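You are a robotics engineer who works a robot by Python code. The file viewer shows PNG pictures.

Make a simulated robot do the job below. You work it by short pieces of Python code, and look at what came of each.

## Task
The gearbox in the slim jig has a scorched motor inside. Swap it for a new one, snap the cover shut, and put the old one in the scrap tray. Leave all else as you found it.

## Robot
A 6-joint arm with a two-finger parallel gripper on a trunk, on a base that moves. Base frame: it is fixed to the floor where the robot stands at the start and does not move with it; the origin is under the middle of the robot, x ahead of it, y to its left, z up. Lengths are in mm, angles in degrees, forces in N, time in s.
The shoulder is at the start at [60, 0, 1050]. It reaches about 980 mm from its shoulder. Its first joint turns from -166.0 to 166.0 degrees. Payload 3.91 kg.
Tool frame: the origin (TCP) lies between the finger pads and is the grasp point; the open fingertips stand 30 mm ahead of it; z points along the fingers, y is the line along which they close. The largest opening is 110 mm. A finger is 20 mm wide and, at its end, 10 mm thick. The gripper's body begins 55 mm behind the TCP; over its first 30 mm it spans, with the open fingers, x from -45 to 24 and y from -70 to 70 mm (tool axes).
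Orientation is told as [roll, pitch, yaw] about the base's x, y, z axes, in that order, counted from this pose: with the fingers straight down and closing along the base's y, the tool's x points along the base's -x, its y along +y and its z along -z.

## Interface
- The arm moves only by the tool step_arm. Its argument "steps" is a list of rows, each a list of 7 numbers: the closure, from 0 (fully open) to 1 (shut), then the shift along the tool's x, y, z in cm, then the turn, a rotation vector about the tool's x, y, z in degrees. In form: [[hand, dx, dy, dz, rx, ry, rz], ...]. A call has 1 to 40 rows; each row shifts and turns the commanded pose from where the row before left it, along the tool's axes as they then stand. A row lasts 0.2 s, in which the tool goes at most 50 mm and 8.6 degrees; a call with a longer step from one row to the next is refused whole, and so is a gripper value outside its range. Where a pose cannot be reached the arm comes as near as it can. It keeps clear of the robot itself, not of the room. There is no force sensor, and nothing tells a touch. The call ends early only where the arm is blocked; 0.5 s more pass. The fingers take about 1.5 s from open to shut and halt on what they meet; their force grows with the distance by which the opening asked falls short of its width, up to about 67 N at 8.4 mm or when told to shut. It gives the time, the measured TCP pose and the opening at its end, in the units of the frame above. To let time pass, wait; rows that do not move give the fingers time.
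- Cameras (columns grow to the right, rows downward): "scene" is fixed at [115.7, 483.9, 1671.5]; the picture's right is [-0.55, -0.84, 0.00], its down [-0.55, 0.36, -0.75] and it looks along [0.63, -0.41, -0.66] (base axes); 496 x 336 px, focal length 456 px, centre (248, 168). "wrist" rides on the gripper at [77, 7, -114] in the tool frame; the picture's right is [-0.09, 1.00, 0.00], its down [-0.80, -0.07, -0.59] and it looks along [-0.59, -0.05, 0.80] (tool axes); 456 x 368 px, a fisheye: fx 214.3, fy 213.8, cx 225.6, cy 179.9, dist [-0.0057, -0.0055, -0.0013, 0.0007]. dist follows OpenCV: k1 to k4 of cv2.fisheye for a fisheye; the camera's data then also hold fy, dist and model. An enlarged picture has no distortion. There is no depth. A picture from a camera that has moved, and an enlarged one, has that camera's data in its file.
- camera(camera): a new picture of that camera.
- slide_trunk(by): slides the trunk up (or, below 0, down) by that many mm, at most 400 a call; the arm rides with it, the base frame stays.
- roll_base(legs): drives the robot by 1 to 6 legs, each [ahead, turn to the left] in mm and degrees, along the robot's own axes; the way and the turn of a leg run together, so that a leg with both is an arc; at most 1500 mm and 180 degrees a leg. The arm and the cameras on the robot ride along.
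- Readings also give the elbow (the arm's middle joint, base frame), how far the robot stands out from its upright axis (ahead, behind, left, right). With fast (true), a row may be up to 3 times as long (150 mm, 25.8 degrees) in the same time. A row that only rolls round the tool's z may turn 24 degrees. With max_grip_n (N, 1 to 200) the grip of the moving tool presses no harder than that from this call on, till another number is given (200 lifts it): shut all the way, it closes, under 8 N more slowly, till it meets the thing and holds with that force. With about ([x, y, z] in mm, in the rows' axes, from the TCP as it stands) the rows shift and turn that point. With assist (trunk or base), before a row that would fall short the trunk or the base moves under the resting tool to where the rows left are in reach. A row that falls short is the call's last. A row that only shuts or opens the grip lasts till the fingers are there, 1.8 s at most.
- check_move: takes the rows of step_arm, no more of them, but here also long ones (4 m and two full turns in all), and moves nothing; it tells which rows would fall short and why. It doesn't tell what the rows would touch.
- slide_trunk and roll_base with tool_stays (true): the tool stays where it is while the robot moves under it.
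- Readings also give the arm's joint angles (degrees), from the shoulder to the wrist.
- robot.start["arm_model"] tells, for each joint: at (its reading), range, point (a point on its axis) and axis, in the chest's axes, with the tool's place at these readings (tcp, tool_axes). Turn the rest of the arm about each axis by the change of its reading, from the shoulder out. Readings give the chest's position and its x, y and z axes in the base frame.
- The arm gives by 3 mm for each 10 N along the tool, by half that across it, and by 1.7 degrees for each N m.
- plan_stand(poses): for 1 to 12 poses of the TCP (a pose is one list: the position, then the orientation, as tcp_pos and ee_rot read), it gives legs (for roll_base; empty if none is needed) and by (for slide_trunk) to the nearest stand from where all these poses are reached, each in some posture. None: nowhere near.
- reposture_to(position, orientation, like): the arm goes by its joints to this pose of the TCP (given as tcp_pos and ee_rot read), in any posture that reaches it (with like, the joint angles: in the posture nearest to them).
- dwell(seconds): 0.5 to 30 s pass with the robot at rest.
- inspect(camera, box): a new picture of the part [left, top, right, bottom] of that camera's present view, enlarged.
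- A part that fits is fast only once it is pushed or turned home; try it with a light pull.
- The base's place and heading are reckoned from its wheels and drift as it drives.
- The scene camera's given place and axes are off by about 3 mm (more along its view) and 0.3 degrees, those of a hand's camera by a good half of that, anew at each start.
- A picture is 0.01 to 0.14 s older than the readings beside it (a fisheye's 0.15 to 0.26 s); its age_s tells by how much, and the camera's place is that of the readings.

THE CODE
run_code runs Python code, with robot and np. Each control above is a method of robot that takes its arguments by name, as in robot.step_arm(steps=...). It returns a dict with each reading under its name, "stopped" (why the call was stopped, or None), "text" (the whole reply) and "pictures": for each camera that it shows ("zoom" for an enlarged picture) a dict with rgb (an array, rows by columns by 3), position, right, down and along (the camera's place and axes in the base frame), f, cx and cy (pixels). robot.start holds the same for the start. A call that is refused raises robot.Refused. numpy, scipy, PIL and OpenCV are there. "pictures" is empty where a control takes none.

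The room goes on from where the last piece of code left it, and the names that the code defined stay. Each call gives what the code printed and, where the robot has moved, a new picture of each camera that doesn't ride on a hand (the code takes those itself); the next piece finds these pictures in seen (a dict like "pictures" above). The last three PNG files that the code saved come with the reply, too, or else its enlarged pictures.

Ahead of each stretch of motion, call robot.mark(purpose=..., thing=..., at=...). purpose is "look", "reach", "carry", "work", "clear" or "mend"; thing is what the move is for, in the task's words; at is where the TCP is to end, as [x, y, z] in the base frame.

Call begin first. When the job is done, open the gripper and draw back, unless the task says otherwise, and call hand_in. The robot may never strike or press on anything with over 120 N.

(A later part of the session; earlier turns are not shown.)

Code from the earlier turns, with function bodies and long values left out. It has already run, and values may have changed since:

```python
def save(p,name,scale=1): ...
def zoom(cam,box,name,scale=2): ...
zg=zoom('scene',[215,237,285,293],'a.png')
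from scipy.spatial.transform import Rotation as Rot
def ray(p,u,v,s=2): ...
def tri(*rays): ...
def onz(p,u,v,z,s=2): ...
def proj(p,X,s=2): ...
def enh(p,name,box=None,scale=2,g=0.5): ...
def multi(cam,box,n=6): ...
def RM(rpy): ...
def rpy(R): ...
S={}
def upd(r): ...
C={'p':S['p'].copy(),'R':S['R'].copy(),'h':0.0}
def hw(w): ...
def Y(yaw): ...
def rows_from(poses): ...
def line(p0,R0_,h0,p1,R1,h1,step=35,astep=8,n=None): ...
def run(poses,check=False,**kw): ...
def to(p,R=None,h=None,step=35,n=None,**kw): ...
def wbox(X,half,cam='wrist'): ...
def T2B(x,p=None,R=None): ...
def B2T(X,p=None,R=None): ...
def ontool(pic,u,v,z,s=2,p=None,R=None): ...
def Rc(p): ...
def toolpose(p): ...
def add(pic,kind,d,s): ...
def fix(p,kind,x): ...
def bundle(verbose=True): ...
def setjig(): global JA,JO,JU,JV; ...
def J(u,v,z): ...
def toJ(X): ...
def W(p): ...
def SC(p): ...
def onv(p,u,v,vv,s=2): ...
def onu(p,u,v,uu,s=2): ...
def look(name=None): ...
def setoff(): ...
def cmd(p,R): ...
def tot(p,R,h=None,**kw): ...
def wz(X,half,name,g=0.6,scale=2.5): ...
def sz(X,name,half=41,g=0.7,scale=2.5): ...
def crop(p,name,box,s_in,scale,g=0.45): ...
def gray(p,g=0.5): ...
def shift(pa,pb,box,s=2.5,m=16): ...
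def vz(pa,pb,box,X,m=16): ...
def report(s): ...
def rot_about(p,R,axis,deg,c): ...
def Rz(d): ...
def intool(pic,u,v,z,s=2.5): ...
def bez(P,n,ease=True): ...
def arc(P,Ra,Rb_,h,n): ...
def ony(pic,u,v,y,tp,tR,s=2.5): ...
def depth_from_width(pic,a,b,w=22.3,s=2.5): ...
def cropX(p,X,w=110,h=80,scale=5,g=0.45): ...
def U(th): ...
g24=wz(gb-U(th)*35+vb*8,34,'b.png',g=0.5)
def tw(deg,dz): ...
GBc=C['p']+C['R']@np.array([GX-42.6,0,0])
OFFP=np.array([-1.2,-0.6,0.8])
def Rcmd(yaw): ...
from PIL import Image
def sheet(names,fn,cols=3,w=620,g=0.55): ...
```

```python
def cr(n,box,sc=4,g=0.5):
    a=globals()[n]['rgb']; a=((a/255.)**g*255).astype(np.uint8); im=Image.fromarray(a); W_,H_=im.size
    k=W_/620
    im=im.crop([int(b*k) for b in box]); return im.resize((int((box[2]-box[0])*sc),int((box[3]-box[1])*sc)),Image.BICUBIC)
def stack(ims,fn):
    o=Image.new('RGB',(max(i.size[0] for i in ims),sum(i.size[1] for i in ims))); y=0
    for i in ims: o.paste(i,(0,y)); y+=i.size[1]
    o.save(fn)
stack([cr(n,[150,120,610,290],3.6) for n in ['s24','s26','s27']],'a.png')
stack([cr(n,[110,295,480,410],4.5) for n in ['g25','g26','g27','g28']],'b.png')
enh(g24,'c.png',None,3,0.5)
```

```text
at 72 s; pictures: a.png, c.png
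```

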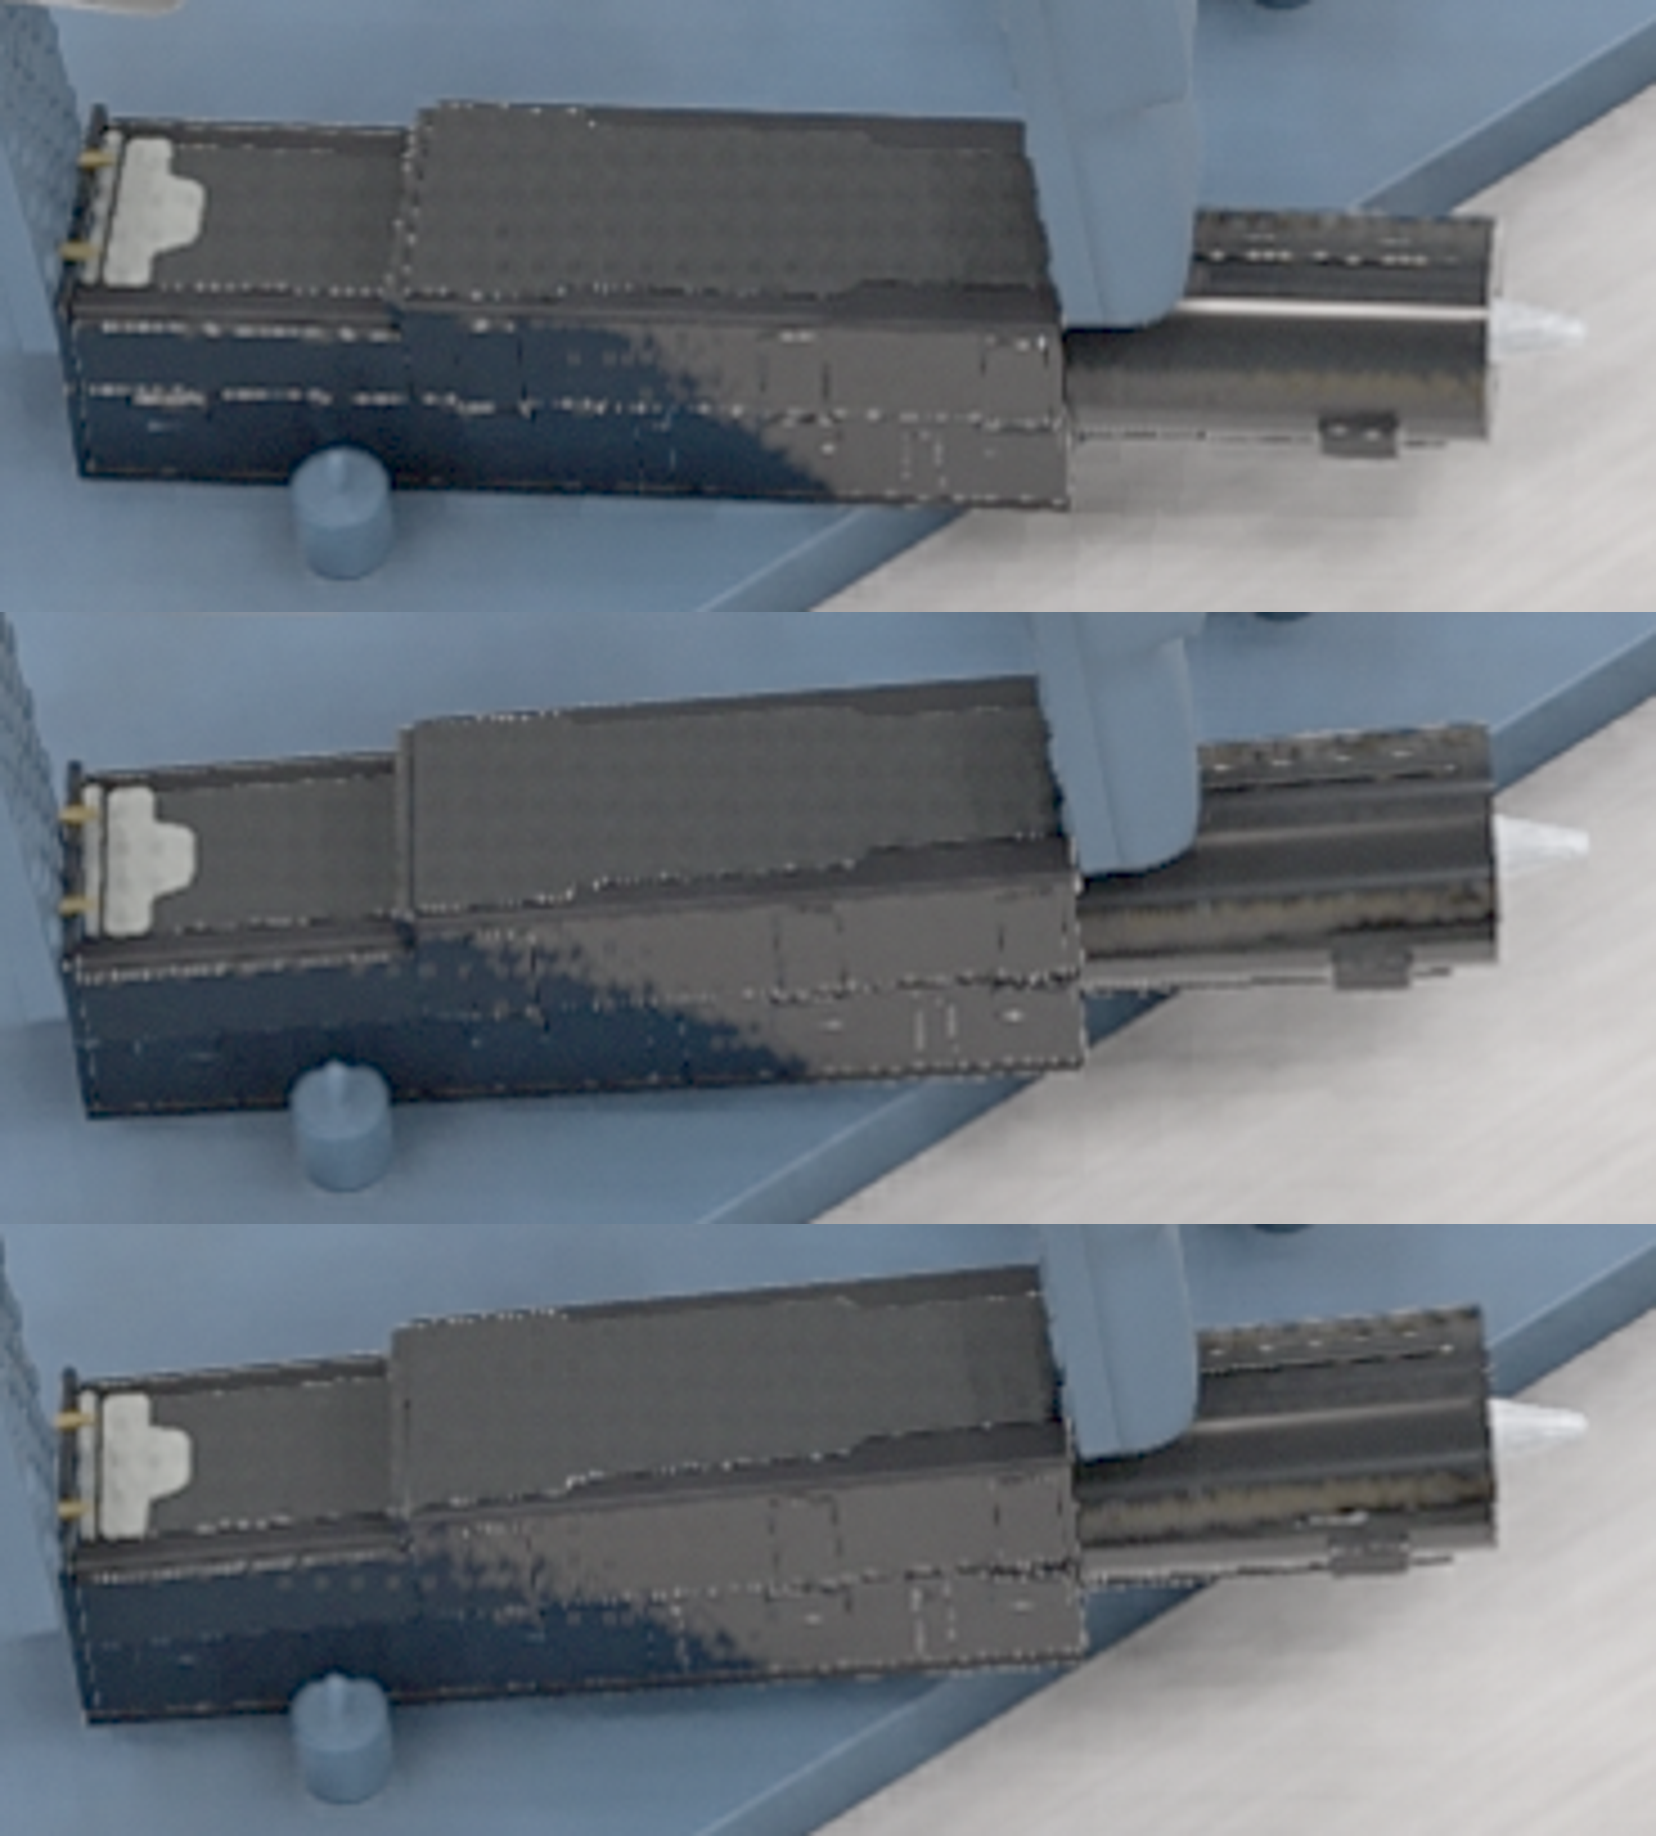

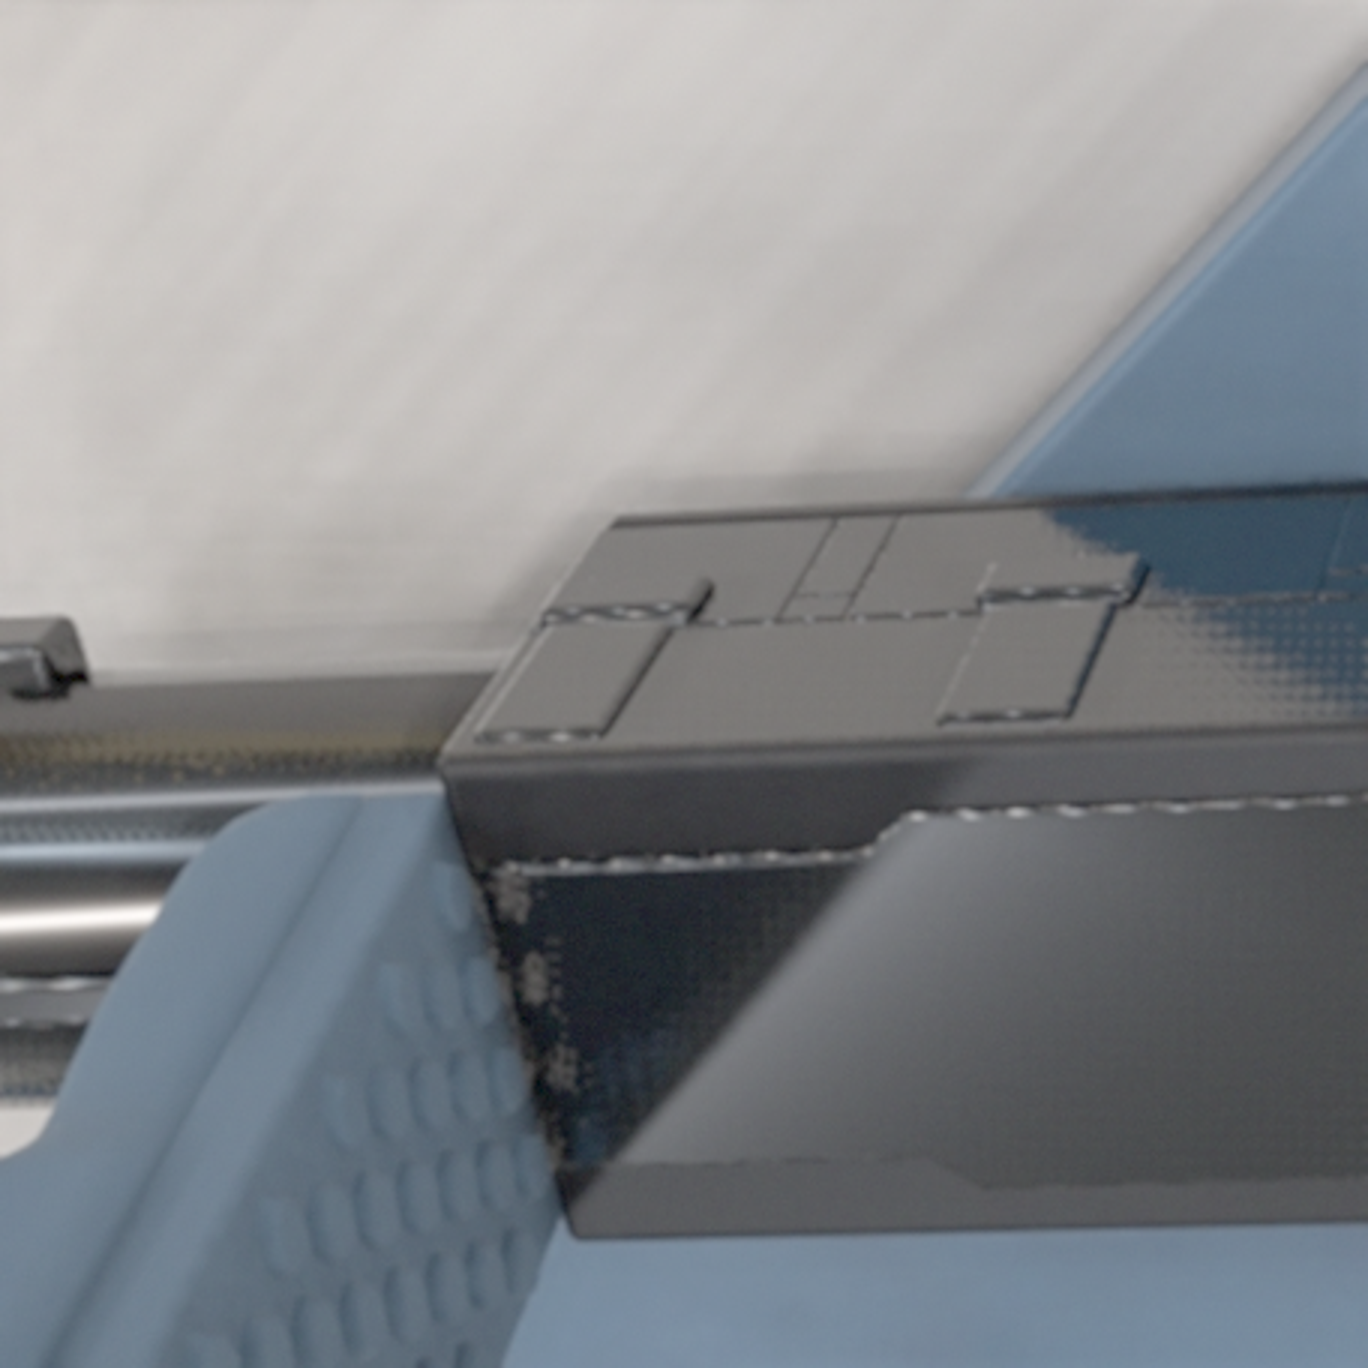

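```python
print(S)
for j in robot.start['arm_model']['joints'] if 'joints' in robot.start['arm_model'] else [robot.start['arm_model']]: print(j)
sj2=sz(J(10,0,815),'a.png',half=30,g=0.9,scale=2.5)
from PIL import ImageDraw
def overlay(pic,name,polys,scale=2.5,g=0.8,cal=None):
    a=((pic['rgb']/255.)**g*255).astype(np.uint8); im=Image.fromarray(a); im=im.resize((int(im.width*scale),int(im.height*scale)),Image.BICUBIC)
    d=ImageDraw.Draw(im); q=cal(pic)
    for P,col in polys:
        pts=[tuple(proj(q,X,scale)) for X in P]
        d.line(pts,fill=col,width=1)
    im.save(name)
def jigpolys():
    out=[]
    for s_ in (1,-1):
        for (a,b) in ((-71.7,-12.4),(30,71.7)):
            out.append(([J(a,s_*13.2,819.6),J(b,s_*13.2,819.6),J(b,s_*22.2,819.6),J(a,s_*22.2,819.6),J(a,s_*13.2,819.6)],(255,0,0)))
        for u in (-12.4,30):
            out.append(([J(u,s_*13.2,819.6),J(u,s_*13.2,808.3),J(u,s_*22.2,808.3)],(0,0,255)))
    out.append(([J(62.7,13.2,819.6),J(62.7,-13.2,819.6)],(255,0,0)))
    return out
overlay(sj2,'a.png',jigpolys(),cal=SC)
wj2=wz(J(0,0,815),60,'b.png')
overlay(wj2,'b.png',jigpolys(),cal=W)
```

```text
{'p': array([757.9,  96. , 846.7]), 'R': array([[-0.47,  0.88, -0.  ],
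       [ 0.88,  0.47, -0.  ],
       [-0.  , -0.01, -1.  ]]), 'w': 18.1, 'r': {'stopped': None, 'text': "time: 72.5\ntcp_pos: [757.9, 96.0, 846.7]\nee_rot: [-0.3, -0.1, -62.2]\ngripper_width: 18.1\njoint angles: [29.3, 35.7, 0.0, 114.1, -0.4, 30.4, 64.9]\nelbow: [542.4, 87.2, 1354.2]\njoints allow a turn about the tool's z of: [100.0, -230.0]\ntrunk travel left (down, up): [-475.0, 135.0]\nrobot x, y, heading: [224.8, 39.9, 31.6]\nstands out: [540.0, 260.0, 268.0, 292.0]\nchest position: [224.7, 44.3, 1050.3]\nchest axes: [[0.8501, 0.5267, 0.0], [-0.5267, 0.8501, -0.0001], [0.0, 0.0001, 1.0]]", 'time': 72.5, 'tcp_pos': [757.9, 96.0, 846.7], 'ee_rot': [-0.3, -0.1, -62.2], 'gripper_width': 18.1, 'joint angles': [29.3, 35.7, 0.0, 114.1, -0.4, 30.4, 64.9], 'elbow': [542.4, 87.2, 1354.2], "joints allow a turn about the tool's z of": [100.0, -230.0], 'trunk travel left (down, up)': [-475.0, 135.0], 'robot x, y, heading': [224.8, 39.9, 31.6], 'stands out': [540.0, 260.0, 268.0, 292.0], 'chest position': [224.7, 44.3, 1050.3], 'chest axes': [[0.8501, 0.5267, 0.0], [-0.5267, 0.8501, -0.0001], [0.0, 0.0001, 1.0]], 'pictures': {}}, 'tp': array([776.99, 135.23, 867.48]), 'tR': array([[-0.47,  0.88, -0.  ],
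       [ 0.88,  0.47, -0.  ],
       [-0.  , -0.01, -1.  ]])}
{'at': [30.29, 16.34, 0.0, 118.17, 0.0, 45.49, -30.29], 'range': [[-164.0, 164.0], [-84.0, 118.0], [0.0, 0.0], [2.0, 147.0], [-164.0, 164.0], [-115.0, 115.0], [-172.0, 172.0]], 'point': [[59.9, 0.0, -159.8], [59.9, 0.0, 0.2], [89.0, -17.0, 115.3], [188.4, -75.1, 373.4], [284.2, -131.0, 317.3], [439.1, -221.5, 141.0], [439.1, -221.5, 71.0]], 'axis': [[0.0001, 0.0, -1.0], [0.5044, 0.8635, 0.0], [0.0, 0.0, 0.0], [0.5044, 0.8635, 0.0], [0.6158, -0.3597, -0.701], [0.5044, 0.8635, 0.0], [0.0, 0.0001, -1.0]], 'slides': [False, False, False, False, False, False, False], 'tcp': [439.1, -221.5, -64.0], 'tool_axes': [[-1.0, 0.0, 0.0], [0.0, 1.0, 0.0001], [0.0, 0.0001, -1.0]]}
at 72 s; pictures: a.png, b.png
```

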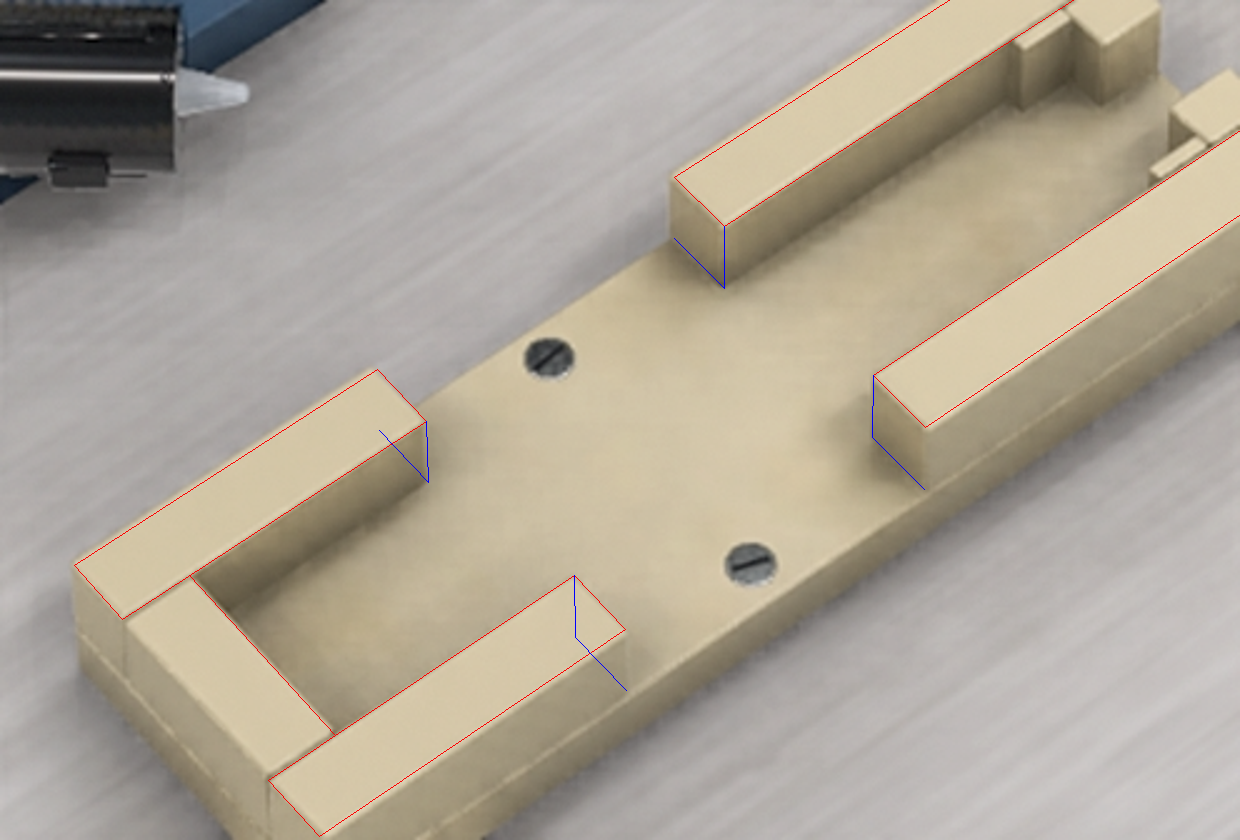

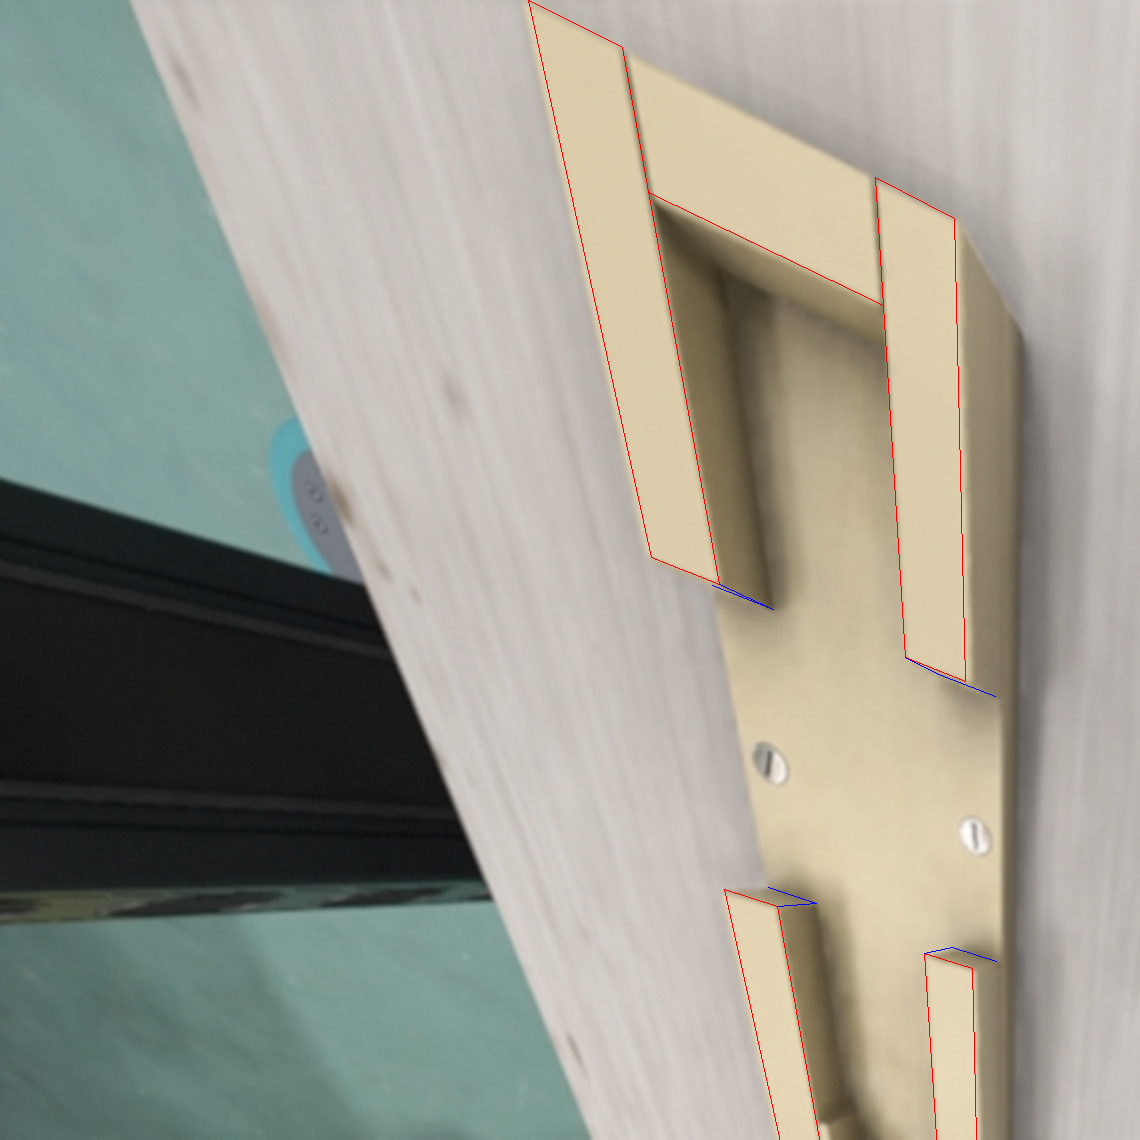

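```python
from scipy.optimize import linprog
def cap(alpha,ug,w=22.0,mu=0.7,muf=0.3,Nmax=105,hlo=14,hhi=20,half=9.5,hB=7.5,verbose=False,ratio=None):
    al=np.radians(alpha); L=(26.4-w*np.cos(al))/np.sin(al)
    cols=[];norm=[]
    def wr(r,f): return np.r_[f,np.cross(r,f)]
    # frame: x rear, y toward wall B side, z up
    for s_ in (1,-1):
        for du in (-half,half):
            for h in (hlo,hhi):
                r=np.array([min(ug+du,61),s_*w/2,h])
                for t in np.linspace(0,2*np.pi,24,endpoint=False):
                    cols.append(wr(r,np.array([mu*np.cos(t),-s_,mu*np.sin(t)]))); norm.append(1)
    n=len(cols)
    A1=[wr(np.array([61,-w/2,h]),np.array([-np.sin(al),np.cos(al),-muf])) for h in (0,hB+1.5)]
    B1=wr(np.array([61-L,w/2,hB]),np.array([0,-1,-muf]))
    Aeq=np.array(cols+A1+[B1]).T
    Aeq=np.vstack([Aeq,np.r_[norm,0,0,0]]); beq=np.r_[np.zeros(6),134]
    c=np.r_[np.zeros(n),-muf,-muf,-muf]
    Aub=[np.r_[np.zeros(n),1,1,0],np.r_[np.zeros(n),0,0,1]]
    r=linprog(c,A_ub=Aub,b_ub=[Nmax,Nmax],A_eq=Aeq,b_eq=beq)
    NA=r.x[n]+r.x[n+1]; NB=r.x[n+2]; P=-r.fun
    Wt=-(np.array(A1+[B1]).T@r.x[n:])
    Mg=Wt[3:]-np.cross([ug,0,17],Wt[:3])
    return dict(al=alpha,L=round(L,1),P=round(P,1),NA=round(NA),NB=round(NB),F=np.round(Wt[:3]),M=np.round(Mg/1000,2),peel=round(muf*(NA*121+NB*(121-L))/1000,2))
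for ug in (48.5,51):
    for al in (10,13,16,20,24): print(ug,cap(al,ug))
print(cap(16,48.5,mu=0.6),cap(16,48.5,mu=0.8))
```

```text
48.5 {'al': 10, 'L': np.float64(27.3), 'P': 52.0, 'NA': 100, 'NB': 73, 'F': array([ 17., -25.,  52.]), 'M': array([-0.18, -0.19, -2.12]), 'peel': np.float64(5.69)}
48.5 {'al': 13, 'L': np.float64(22.1), 'P': 57.5, 'NA': 105, 'NB': 87, 'F': array([ 24., -16.,  58.]), 'M': array([-0.13, -0.35, -1.85]), 'peel': np.float64(6.39)}
48.5 {'al': 16, 'L': np.float64(19.1), 'P': 59.0, 'NA': 105, 'NB': 92, 'F': array([29., -9., 59.]), 'M': array([ 0.02, -0.45, -1.54]), 'peel': np.float64(6.61)}
48.5 {'al': 20, 'L': np.float64(16.7), 'P': 59.3, 'NA': 105, 'NB': 93, 'F': array([36., -6., 59.]), 'M': array([ 0.05, -0.56, -1.23]), 'peel': np.float64(6.71)}
48.5 {'al': 24, 'L': np.float64(15.5), 'P': 58.9, 'NA': 105, 'NB': 91, 'F': array([43., -4., 59.]), 'M': array([ 0.06, -0.65, -1.  ]), 'peel': np.float64(6.71)}
51 {'al': 10, 'L': np.float64(27.3), 'P': 52.6, 'NA': 98, 'NB': 77, 'F': array([ 17., -19.,  53.]), 'M': array([-0.1 , -0.03, -2.11]), 'peel': np.float64(5.73)}
51 {'al': 13, 'L': np.float64(22.1), 'P': 59.3, 'NA': 105, 'NB': 93, 'F': array([ 24., -10.,  59.]), 'M': array([-0.23, -0.23, -1.88]), 'peel': np.float64(6.56)}
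51 {'al': 16, 'L': np.float64(19.1), 'P': 61.4, 'NA': 105, 'NB': 100, 'F': array([29., -1., 61.]), 'M': array([-0.03, -0.32, -1.59]), 'peel': np.float64(6.85)}
51 {'al': 20, 'L': np.float64(16.7), 'P': 62.0, 'NA': 105, 'NB': 102, 'F': array([36.,  3., 62.]), 'M': array([ 0.17, -0.4 , -1.28]), 'peel': np.float64(7.0)}
51 {'al': 24, 'L': np.float64(15.5), 'P': 61.8, 'NA': 105, 'NB': 101, 'F': array([43.,  5., 62.]), 'M': array([ 0.18, -0.49, -1.05]), 'peel': np.float64(7.01)}
{'al': 16, 'L': np.float64(19.1), 'P': 53.3, 'NA': 103, 'NB': 75, 'F': array([ 28., -23.,  53.]), 'M': array([-0.16, -0.46, -1.41]), 'peel': np.float64(6.02)} {'al': 16, 'L': np.float64(19.1), 'P': 62.5, 'NA': 105, 'NB': 103, 'F': array([29.,  2., 63.]), 'M': array([ 0.05, -0.46, -1.62]), 'peel': np.float64(6.97)}
at 72 s; pictures: none, as the robot has not moved
```

```python
def gbpolys(O,a,b,n,col=(255,0,0)):
    # O: bottom centre at u=0
    P=lambda u,v,h: O+u*a+v*b+h*n
    out=[]
    out.append(([P(-24.5,11.15,24.6),P(31.5,11.15,24.6),P(31.5,-11.15,24.6),P(-24.5,-11.15,24.6),P(-24.5,11.15,24.6)],col))
    out.append(([P(31.5,11.15,21),P(61,11.15,21),P(61,-11.15,21),P(31.5,-11.15,21)],col))
    for s_ in (1,-1):
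        out.append(([P(61,s_*11.15,21),P(61,s_*11.15,0),P(-24.5,s_*11.15,0),P(-24.5,s_*11.15,24.6)],(0,255,0)))
        out.append(([P(61,s_*11.15,12),P(-24.5,s_*11.15,12)],(255,255,0)))
    out.append(([P(-60.2,8.7*np.cos(t),12+8.7*np.sin(t)) for t in np.linspace(0,2*np.pi,25)],col))
    return out
th=55.75
O=np.r_[np.array(GBc)[:2]+OFFP[:2],809.2]-18.25*U(th)
print(O)
sg=sz(O+[0,0,12],'a.png',half=32)
overlay(sg,'a.png',gbpolys(O,U(th),U(th+90),np.array([0,0,1.])),g=0.5,cal=SC)
sg2=sz(O+45*U(th)+[0,0,12],'b.png',half=16,g=0.45)
```

```text
[748.02 213.82 809.2 ]
at 72 s; pictures: a.png, b.png
```

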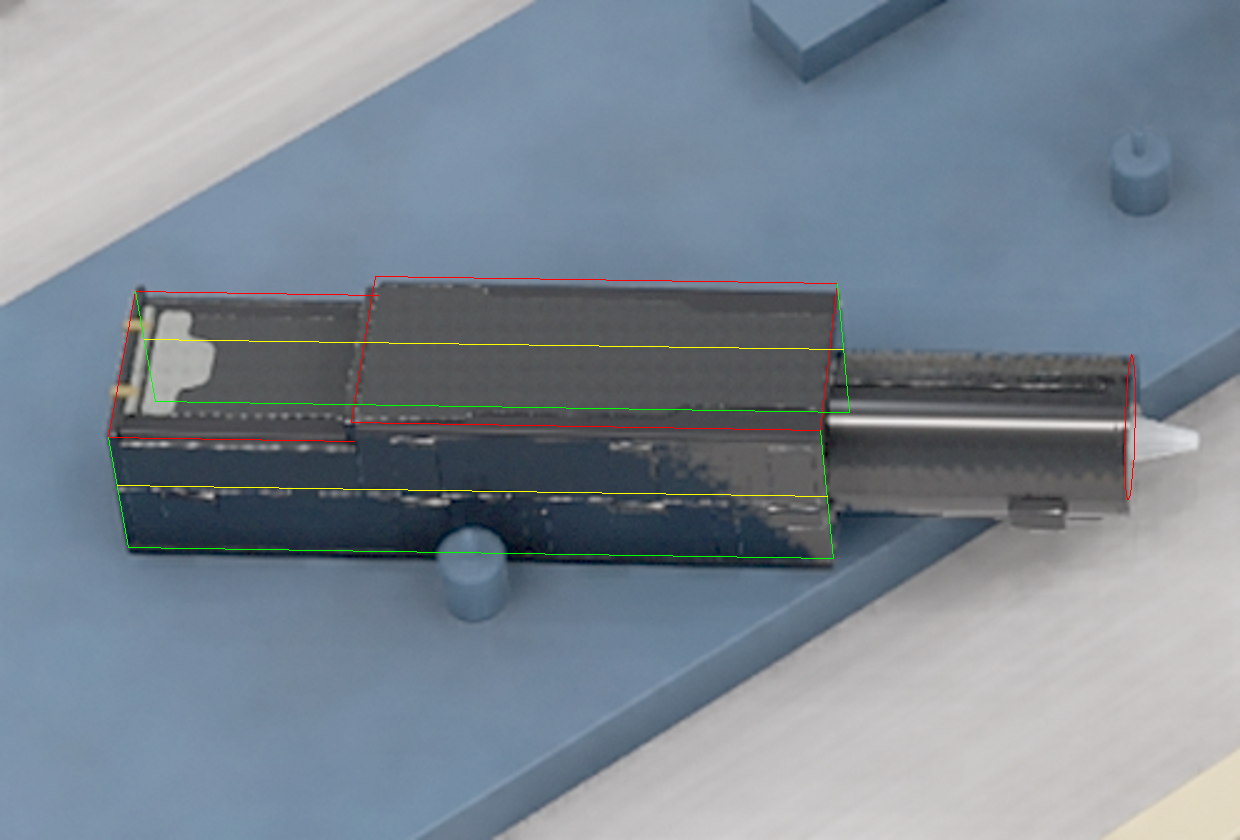

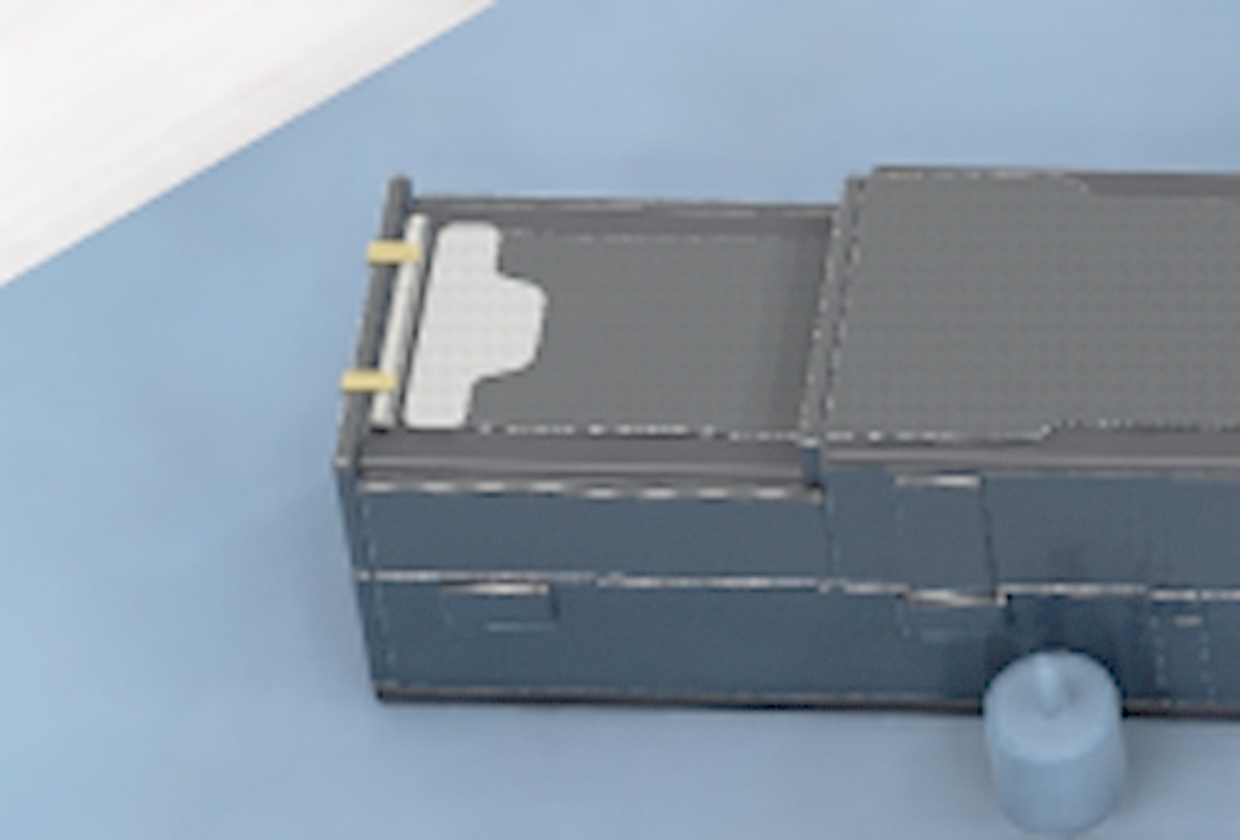

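```python
th=55.55
O=O+0.6*U(th+90)
GT=O+50.5*U(th)+[0,0,14+30]     # true TCP
GC=GT-OFFP; RG=Rcmd(th-180)
print(GC,rpy(RG))
robot.mark(purpose='clear',thing='new motor',at=list(map(float,C['p']+[0,0,28])))
p0=C['p'].copy(); R0_=C['R'].copy()
run([(p0,R0_,hw(29)),(p0+[0,0,9],R0_,hw(29))],max_grip_n=67)
robot.mark(purpose='reach',thing='gearbox cover',at=list(map(float,GC)))
run(arc([C['p'],C['p']+[0,0,45],GC+[0,0,55],GC+[0,0,18]],R0_,RG,hw(34),9))
w35=look()
g35=wz(O+45*U(th)+[0,0,15],60,'a.png')
overlay(g35,'a.png',gbpolys(O,U(th),U(th+90),np.array([0,0,1.])),g=0.5,cal=W)
```

```text
[777.29 256.4  852.4 ] [  -0.2    -0.23 -124.38]
t 73.6 tcp [757.6, 96.0, 856.2] rot [-0.3, -0.1, -62.2] w 29.4 stopped None
   cmd [758.38  96.73 855.8 ] [ -0.2   -0.23 -62.23] err [-0.78 -0.73  0.4 ]
t 75.8 tcp [775.9, 255.9, 870.2] rot [-0.2, -0.8, -124.6] w 34.0 stopped None
   cmd [777.29 256.4  870.4 ] [  -0.2    -0.23 -124.38] err [-1.39 -0.5  -0.2 ]
   true J [ 108.75 -139.68  870.12] rpy [  -0.28   -0.65 -124.57] off [-0.35 -0.72 -0.28]
at 76 s; pictures: scene, a.png
```

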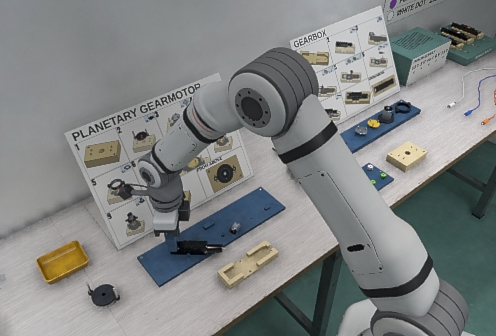

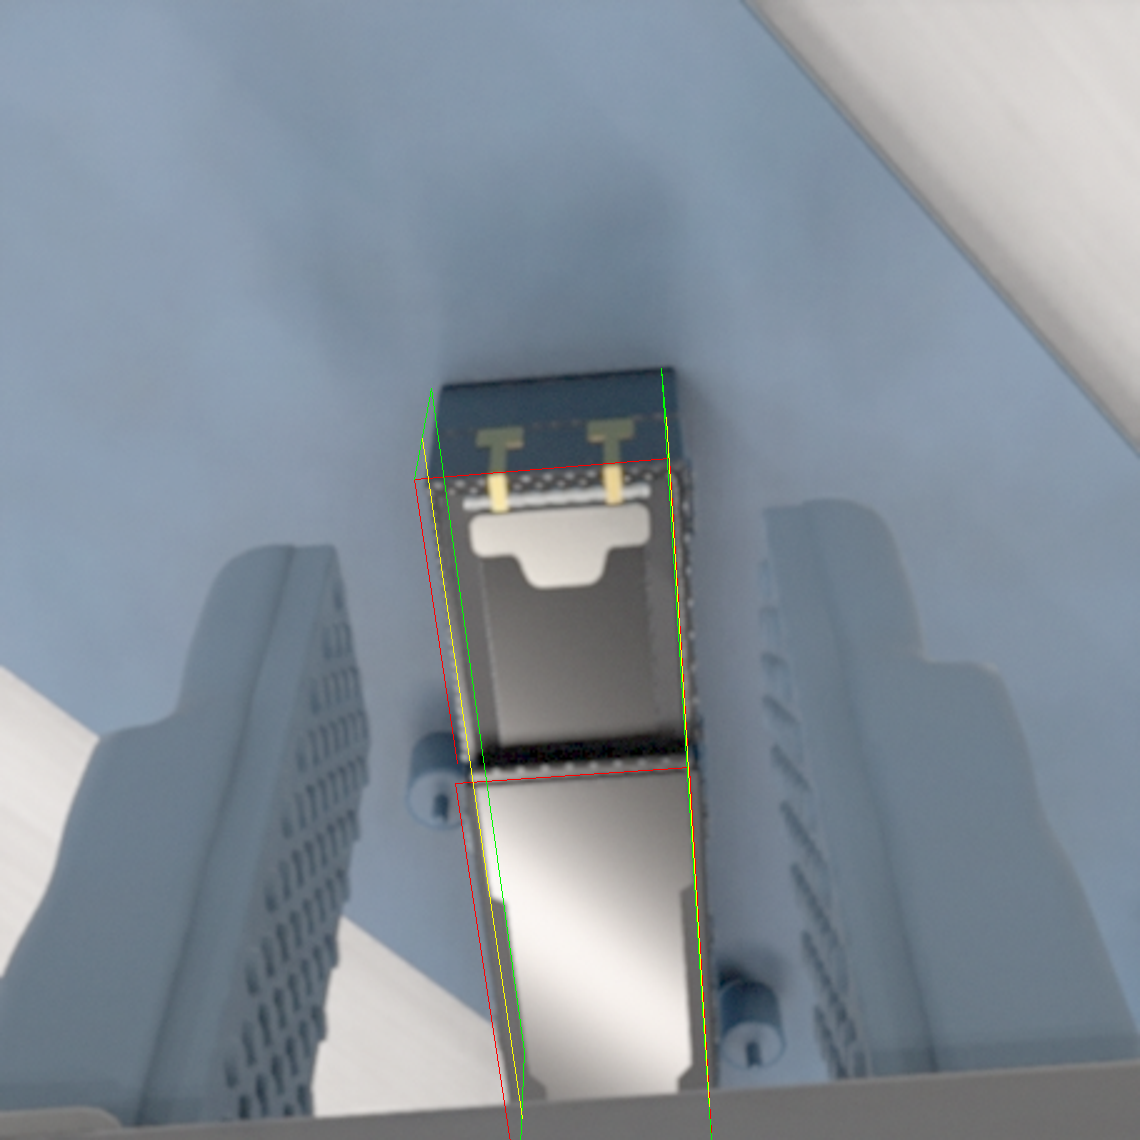

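```python
O=O-1.2*U(th+90)
GT=O+50.5*U(th)+[0,0,14+30]
GC=GT-np.array([-0.35,-0.72,0.2])
RG=Rot.from_euler('y',0.35,degrees=True).as_matrix()@Rz(0.1)@RG
robot.mark(purpose='reach',thing='gearbox cover',at=list(map(float,GC)))
run([(GC+[0,0,6],RG,hw(30)),(GC,RG,hw(28)),(GC,RG,1.0)],max_grip_n=67)
w36=look()
g36=wz(O+52*U(th)+[0,0,15],40,'a.png')
overlay(g36,'a.png',gbpolys(O,U(th),U(th+90),np.array([0,0,1.])),g=0.5,cal=W)
s36=sz(O+35*U(th)+[0,0,12],'b.png',half=24,g=0.5)
print(S['tp'],GT)
```

```text
t 76.9 tcp [778.3, 256.0, 853.4] rot [-0.3, -0.8, -124.6] w 21.6 stopped None
   cmd [777.43 255.84 853.  ] [  -0.49   -0.43 -124.28] err [0.87 0.16 0.4 ]
   true J [ 108.79 -139.07  851.44] rpy [  -0.27   -0.6  -124.57] off [-1.11 -0.18 -1.56]
[776.32 255.66 851.44] [777.08 255.12 853.2 ]
at 77 s; pictures: scene, a.png, b.png
```

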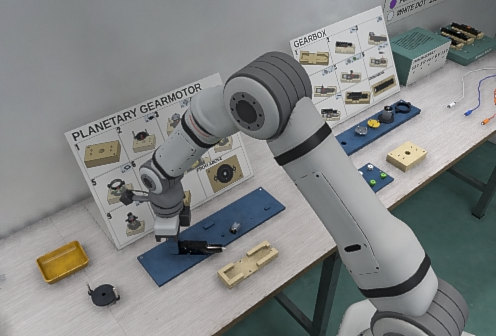

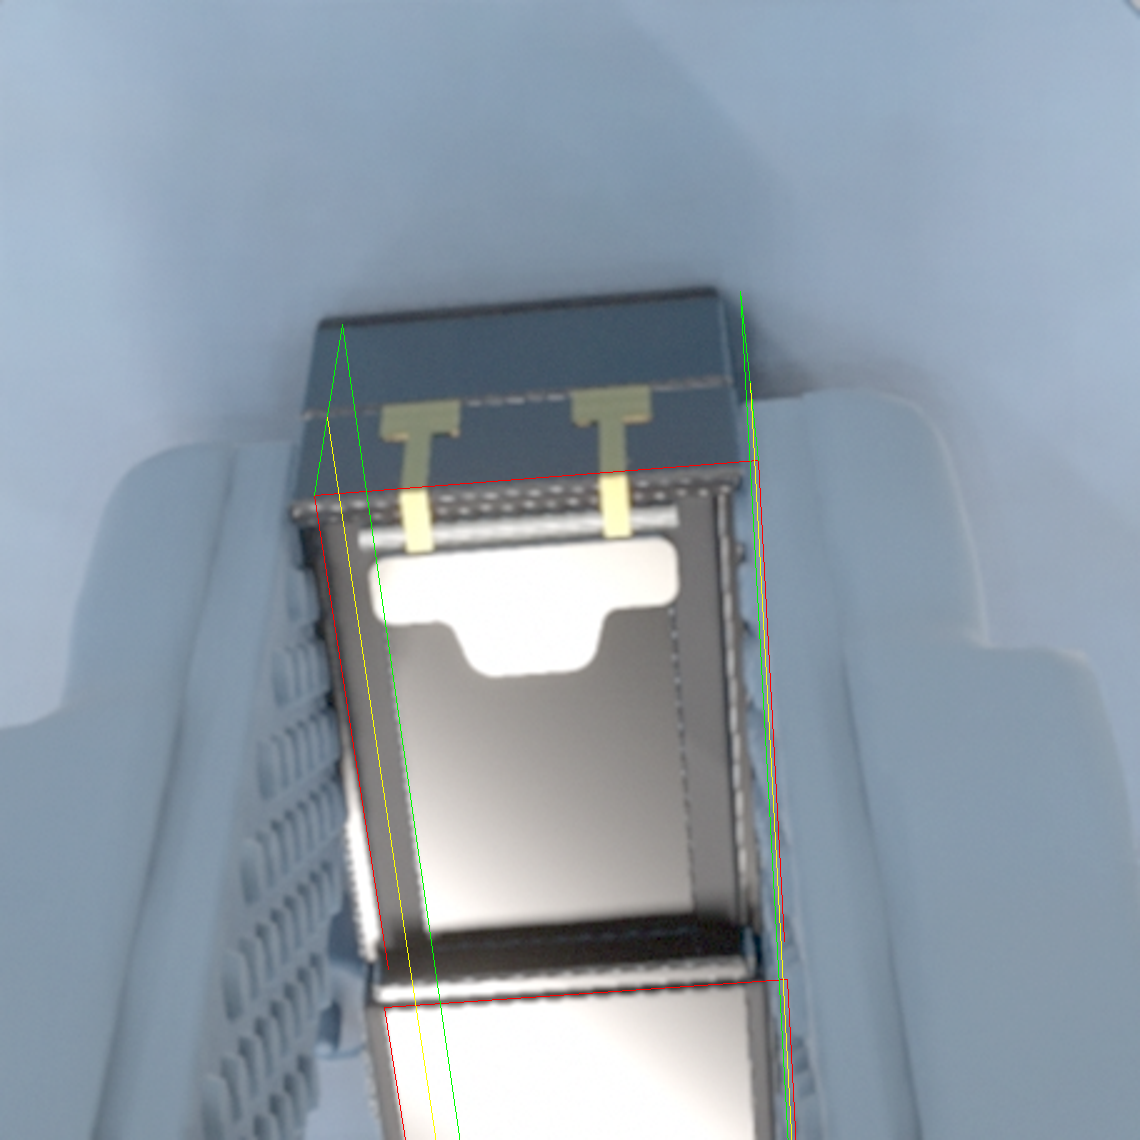

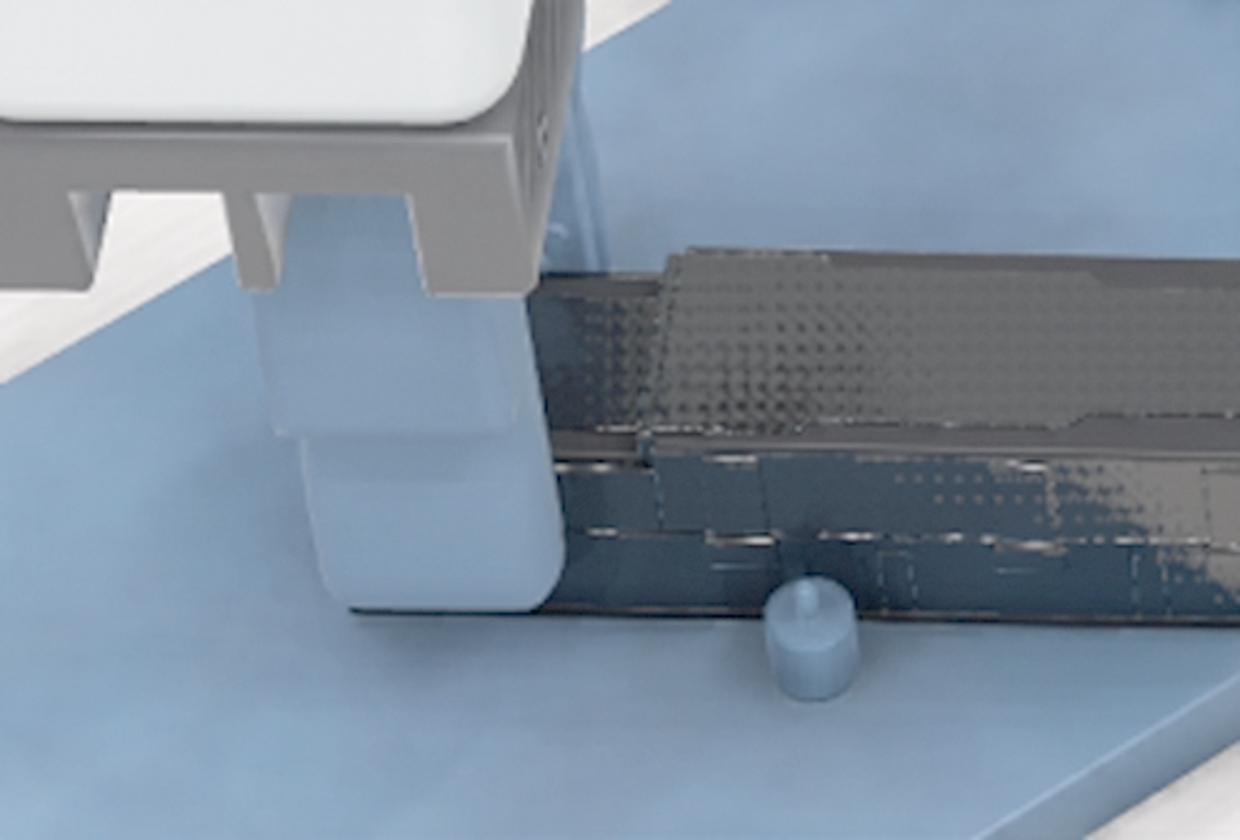

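```python
def overlay_tool(pic,name,polys,scale=2.5,g=0.5):
    tp,tR=toolpose(pic)
    overlay(pic,name,[([tp+tR@np.array(x,float) for x in P],c) for P,c in polys],scale,g,cal=W)
from scipy.optimize import least_squares
tp,tR=toolpose(g36); q=W(g36)
# gearbox points (u,v,h): v>0 is picture-left
pts=[((61,11.15,0),(319,320)),((61,-11.15,0),(717,288)),((61,11.15,12),(303,413)),((61,-11.15,12),(734,379))]
def gb_in_tool(x,p): return np.array([x[0]+p[0],x[1]-p[1],x[2]-p[2]])
def res(x):
    return np.concatenate([proj(q,tp+tR@gb_in_tool(x,p),2.5)-np.array(uv) for p,uv in pts])
r_=least_squares(res,[-50.5,0,44]); print(r_.x,r_.fun.round(1))
X0=r_.x
polys=gbpolys(X0,np.array([1,0,0.]),np.array([0,-1,0.]),np.array([0,0,-1.]))
for s_ in (1,-1):
    polys.append(([(10,s_*10.8,0),(10,s_*10.8,30),(-10,s_*10.8,30),(-10,s_*10.8,0)],(255,0,255)))
    polys.append(([(10,s_*10.8,30),(10,s_*20.8,30),(10,s_*20.8,15)],(255,0,255)))
overlay_tool(g36,'a.png',polys)
r=robot.dwell(seconds=0.5) if False else None
w_=look()
```

```text
[-49.19   0.01  40.68] [ 0.   1.   4.  -0.1 -0.2 -0.2 -3.5 -0.6]
   true J [ 108.79 -139.07  851.44] rpy [  -0.27   -0.6  -124.57] off [-1.11 -0.18 -1.56]
at 77 s; pictures: a.png
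```

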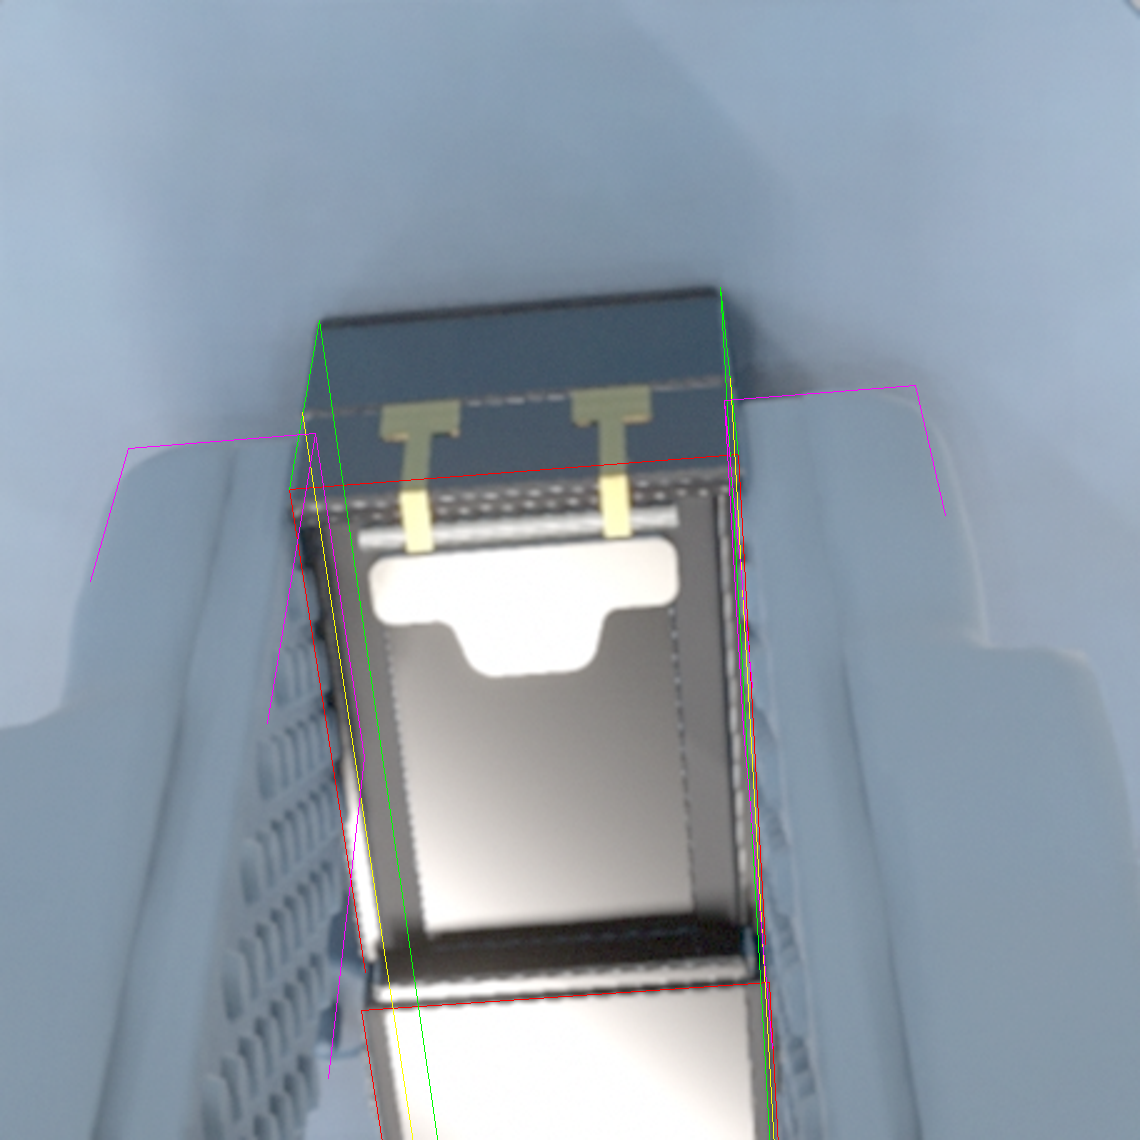

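```python
X0=np.array([-50.4,0,43.4])
Zv=np.array([0,0,1.])
def wedge(alpha=18,phi=12,L=17.1,db=0,hB=7.3,w=22.2):
    al,ph=np.radians(alpha),np.radians(phi)
    up=np.cos(ph)*JU-np.sin(ph)*Zv; n=np.sin(ph)*JU+np.cos(ph)*Zv
    a=np.cos(al)*up-np.sin(al)*JV; b=np.sin(al)*up+np.cos(al)*JV
    O=J(30,13.2,819.6)-(61-L)*a+(db-w/2)*b-hB*n
    R=np.c_[a,-b,-n]
    return O-R@X0,R,O,a,b,n
print(np.linalg.det(wedge()[1]), rpy(wedge()[1]))
# gearbox's tilt in the tool: it lay level on the board while the tool read roll -0.28, pitch -0.65
Rlev=np.c_[U(55.5),-U(145.5),-Zv]
Rtool_now=RM([-0.28,-0.68,-124.57])
dRg=Rtool_now.T@Rlev   # gearbox axes (a,-b,-n) in the tool
print(Rot.from_matrix(dRg).as_rotvec(degrees=True))
pW,RW,OW,aW,bW,nW=wedge(L=8,db=-1.4)
RWc=RW@dRg.T
pH=pW+13*nW-np.array([-0.9,-0.5,0.4])
print(pH,rpy(RWc))
p0=C['p'].copy(); R0_=C['R'].copy()
poses=[(p0+[0,0,7],R0_,1.0),(p0+[0,0,20],R0_,1.0)]+arc([p0+[0,0,20],p0+[0,0,42],pH+nW*30,pH],R0_,RWc,1.0,8)
for p_,R_,_ in poses:
    cs=[p_+R_@(X0+np.array([u,v,0])) for u in (61,-24.5,-60) for v in (11,-11)]
    print(np.round(p_),round(min(c[2] for c in cs),1))
run(poses,check=True)
```

```text
0.9999999999999999 [   3.76  -11.4  -102.56]
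[-0.28  0.68 -0.07]
[644.34 167.46 868.54] [   3.5   -12.08 -102.68]
[777. 256. 860.] 816.4
[777. 256. 873.] 829.4
[770. 251. 881.] 837.7
[753. 241. 886.] 842.3
[732. 228. 889.] 844.9
[709. 213. 890.] 845.4
[686. 198. 889.] 843.7
[665. 184. 885.] 839.8
[650. 173. 878.] 833.1
[644. 167. 869.] 823.3
every row is in reach
at 77 s; pictures: scene
```

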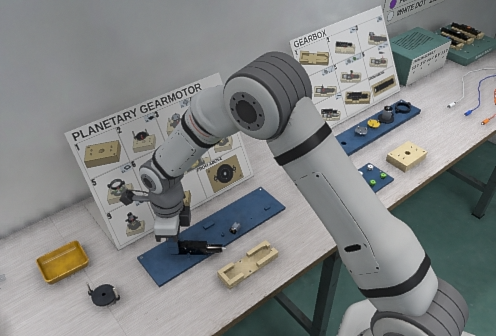

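```python
robot.mark(purpose='carry',thing='gearbox',at=list(map(float,pH)))
run(poses)
w37=look()
g37=wz(J(42,0,818),50,'a.png')
tp,tR=toolpose(g37)
gp=gbpolys(tp+tR@X0,*( [tR@dRg@np.array(v) for v in ([1,0,0],[0,-1,0],[0,0,-1])]),col=(255,0,255))
overlay(g37,'a.png',jigpolys()+gp,g=0.6,cal=W)
s37=sz(J(10,10,825),'b.png',half=36)
overlay(s37,'b.png',jigpolys()+gp,g=0.6,cal=SC)
```

```text
t 79.5 tcp [643.1, 166.7, 868.4] rot [3.5, -12.5, -102.6] w 21.5 stopped None
   cmd [644.34 167.46 868.54] [   3.5   -12.08 -102.68] err [-1.24 -0.76 -0.14]
   true J [ 34.4    2.55 869.43] rpy [   3.5   -12.3  -102.55] off [-1.37 -0.16  0.89]
at 80 s; pictures: scene, a.png, b.png
```

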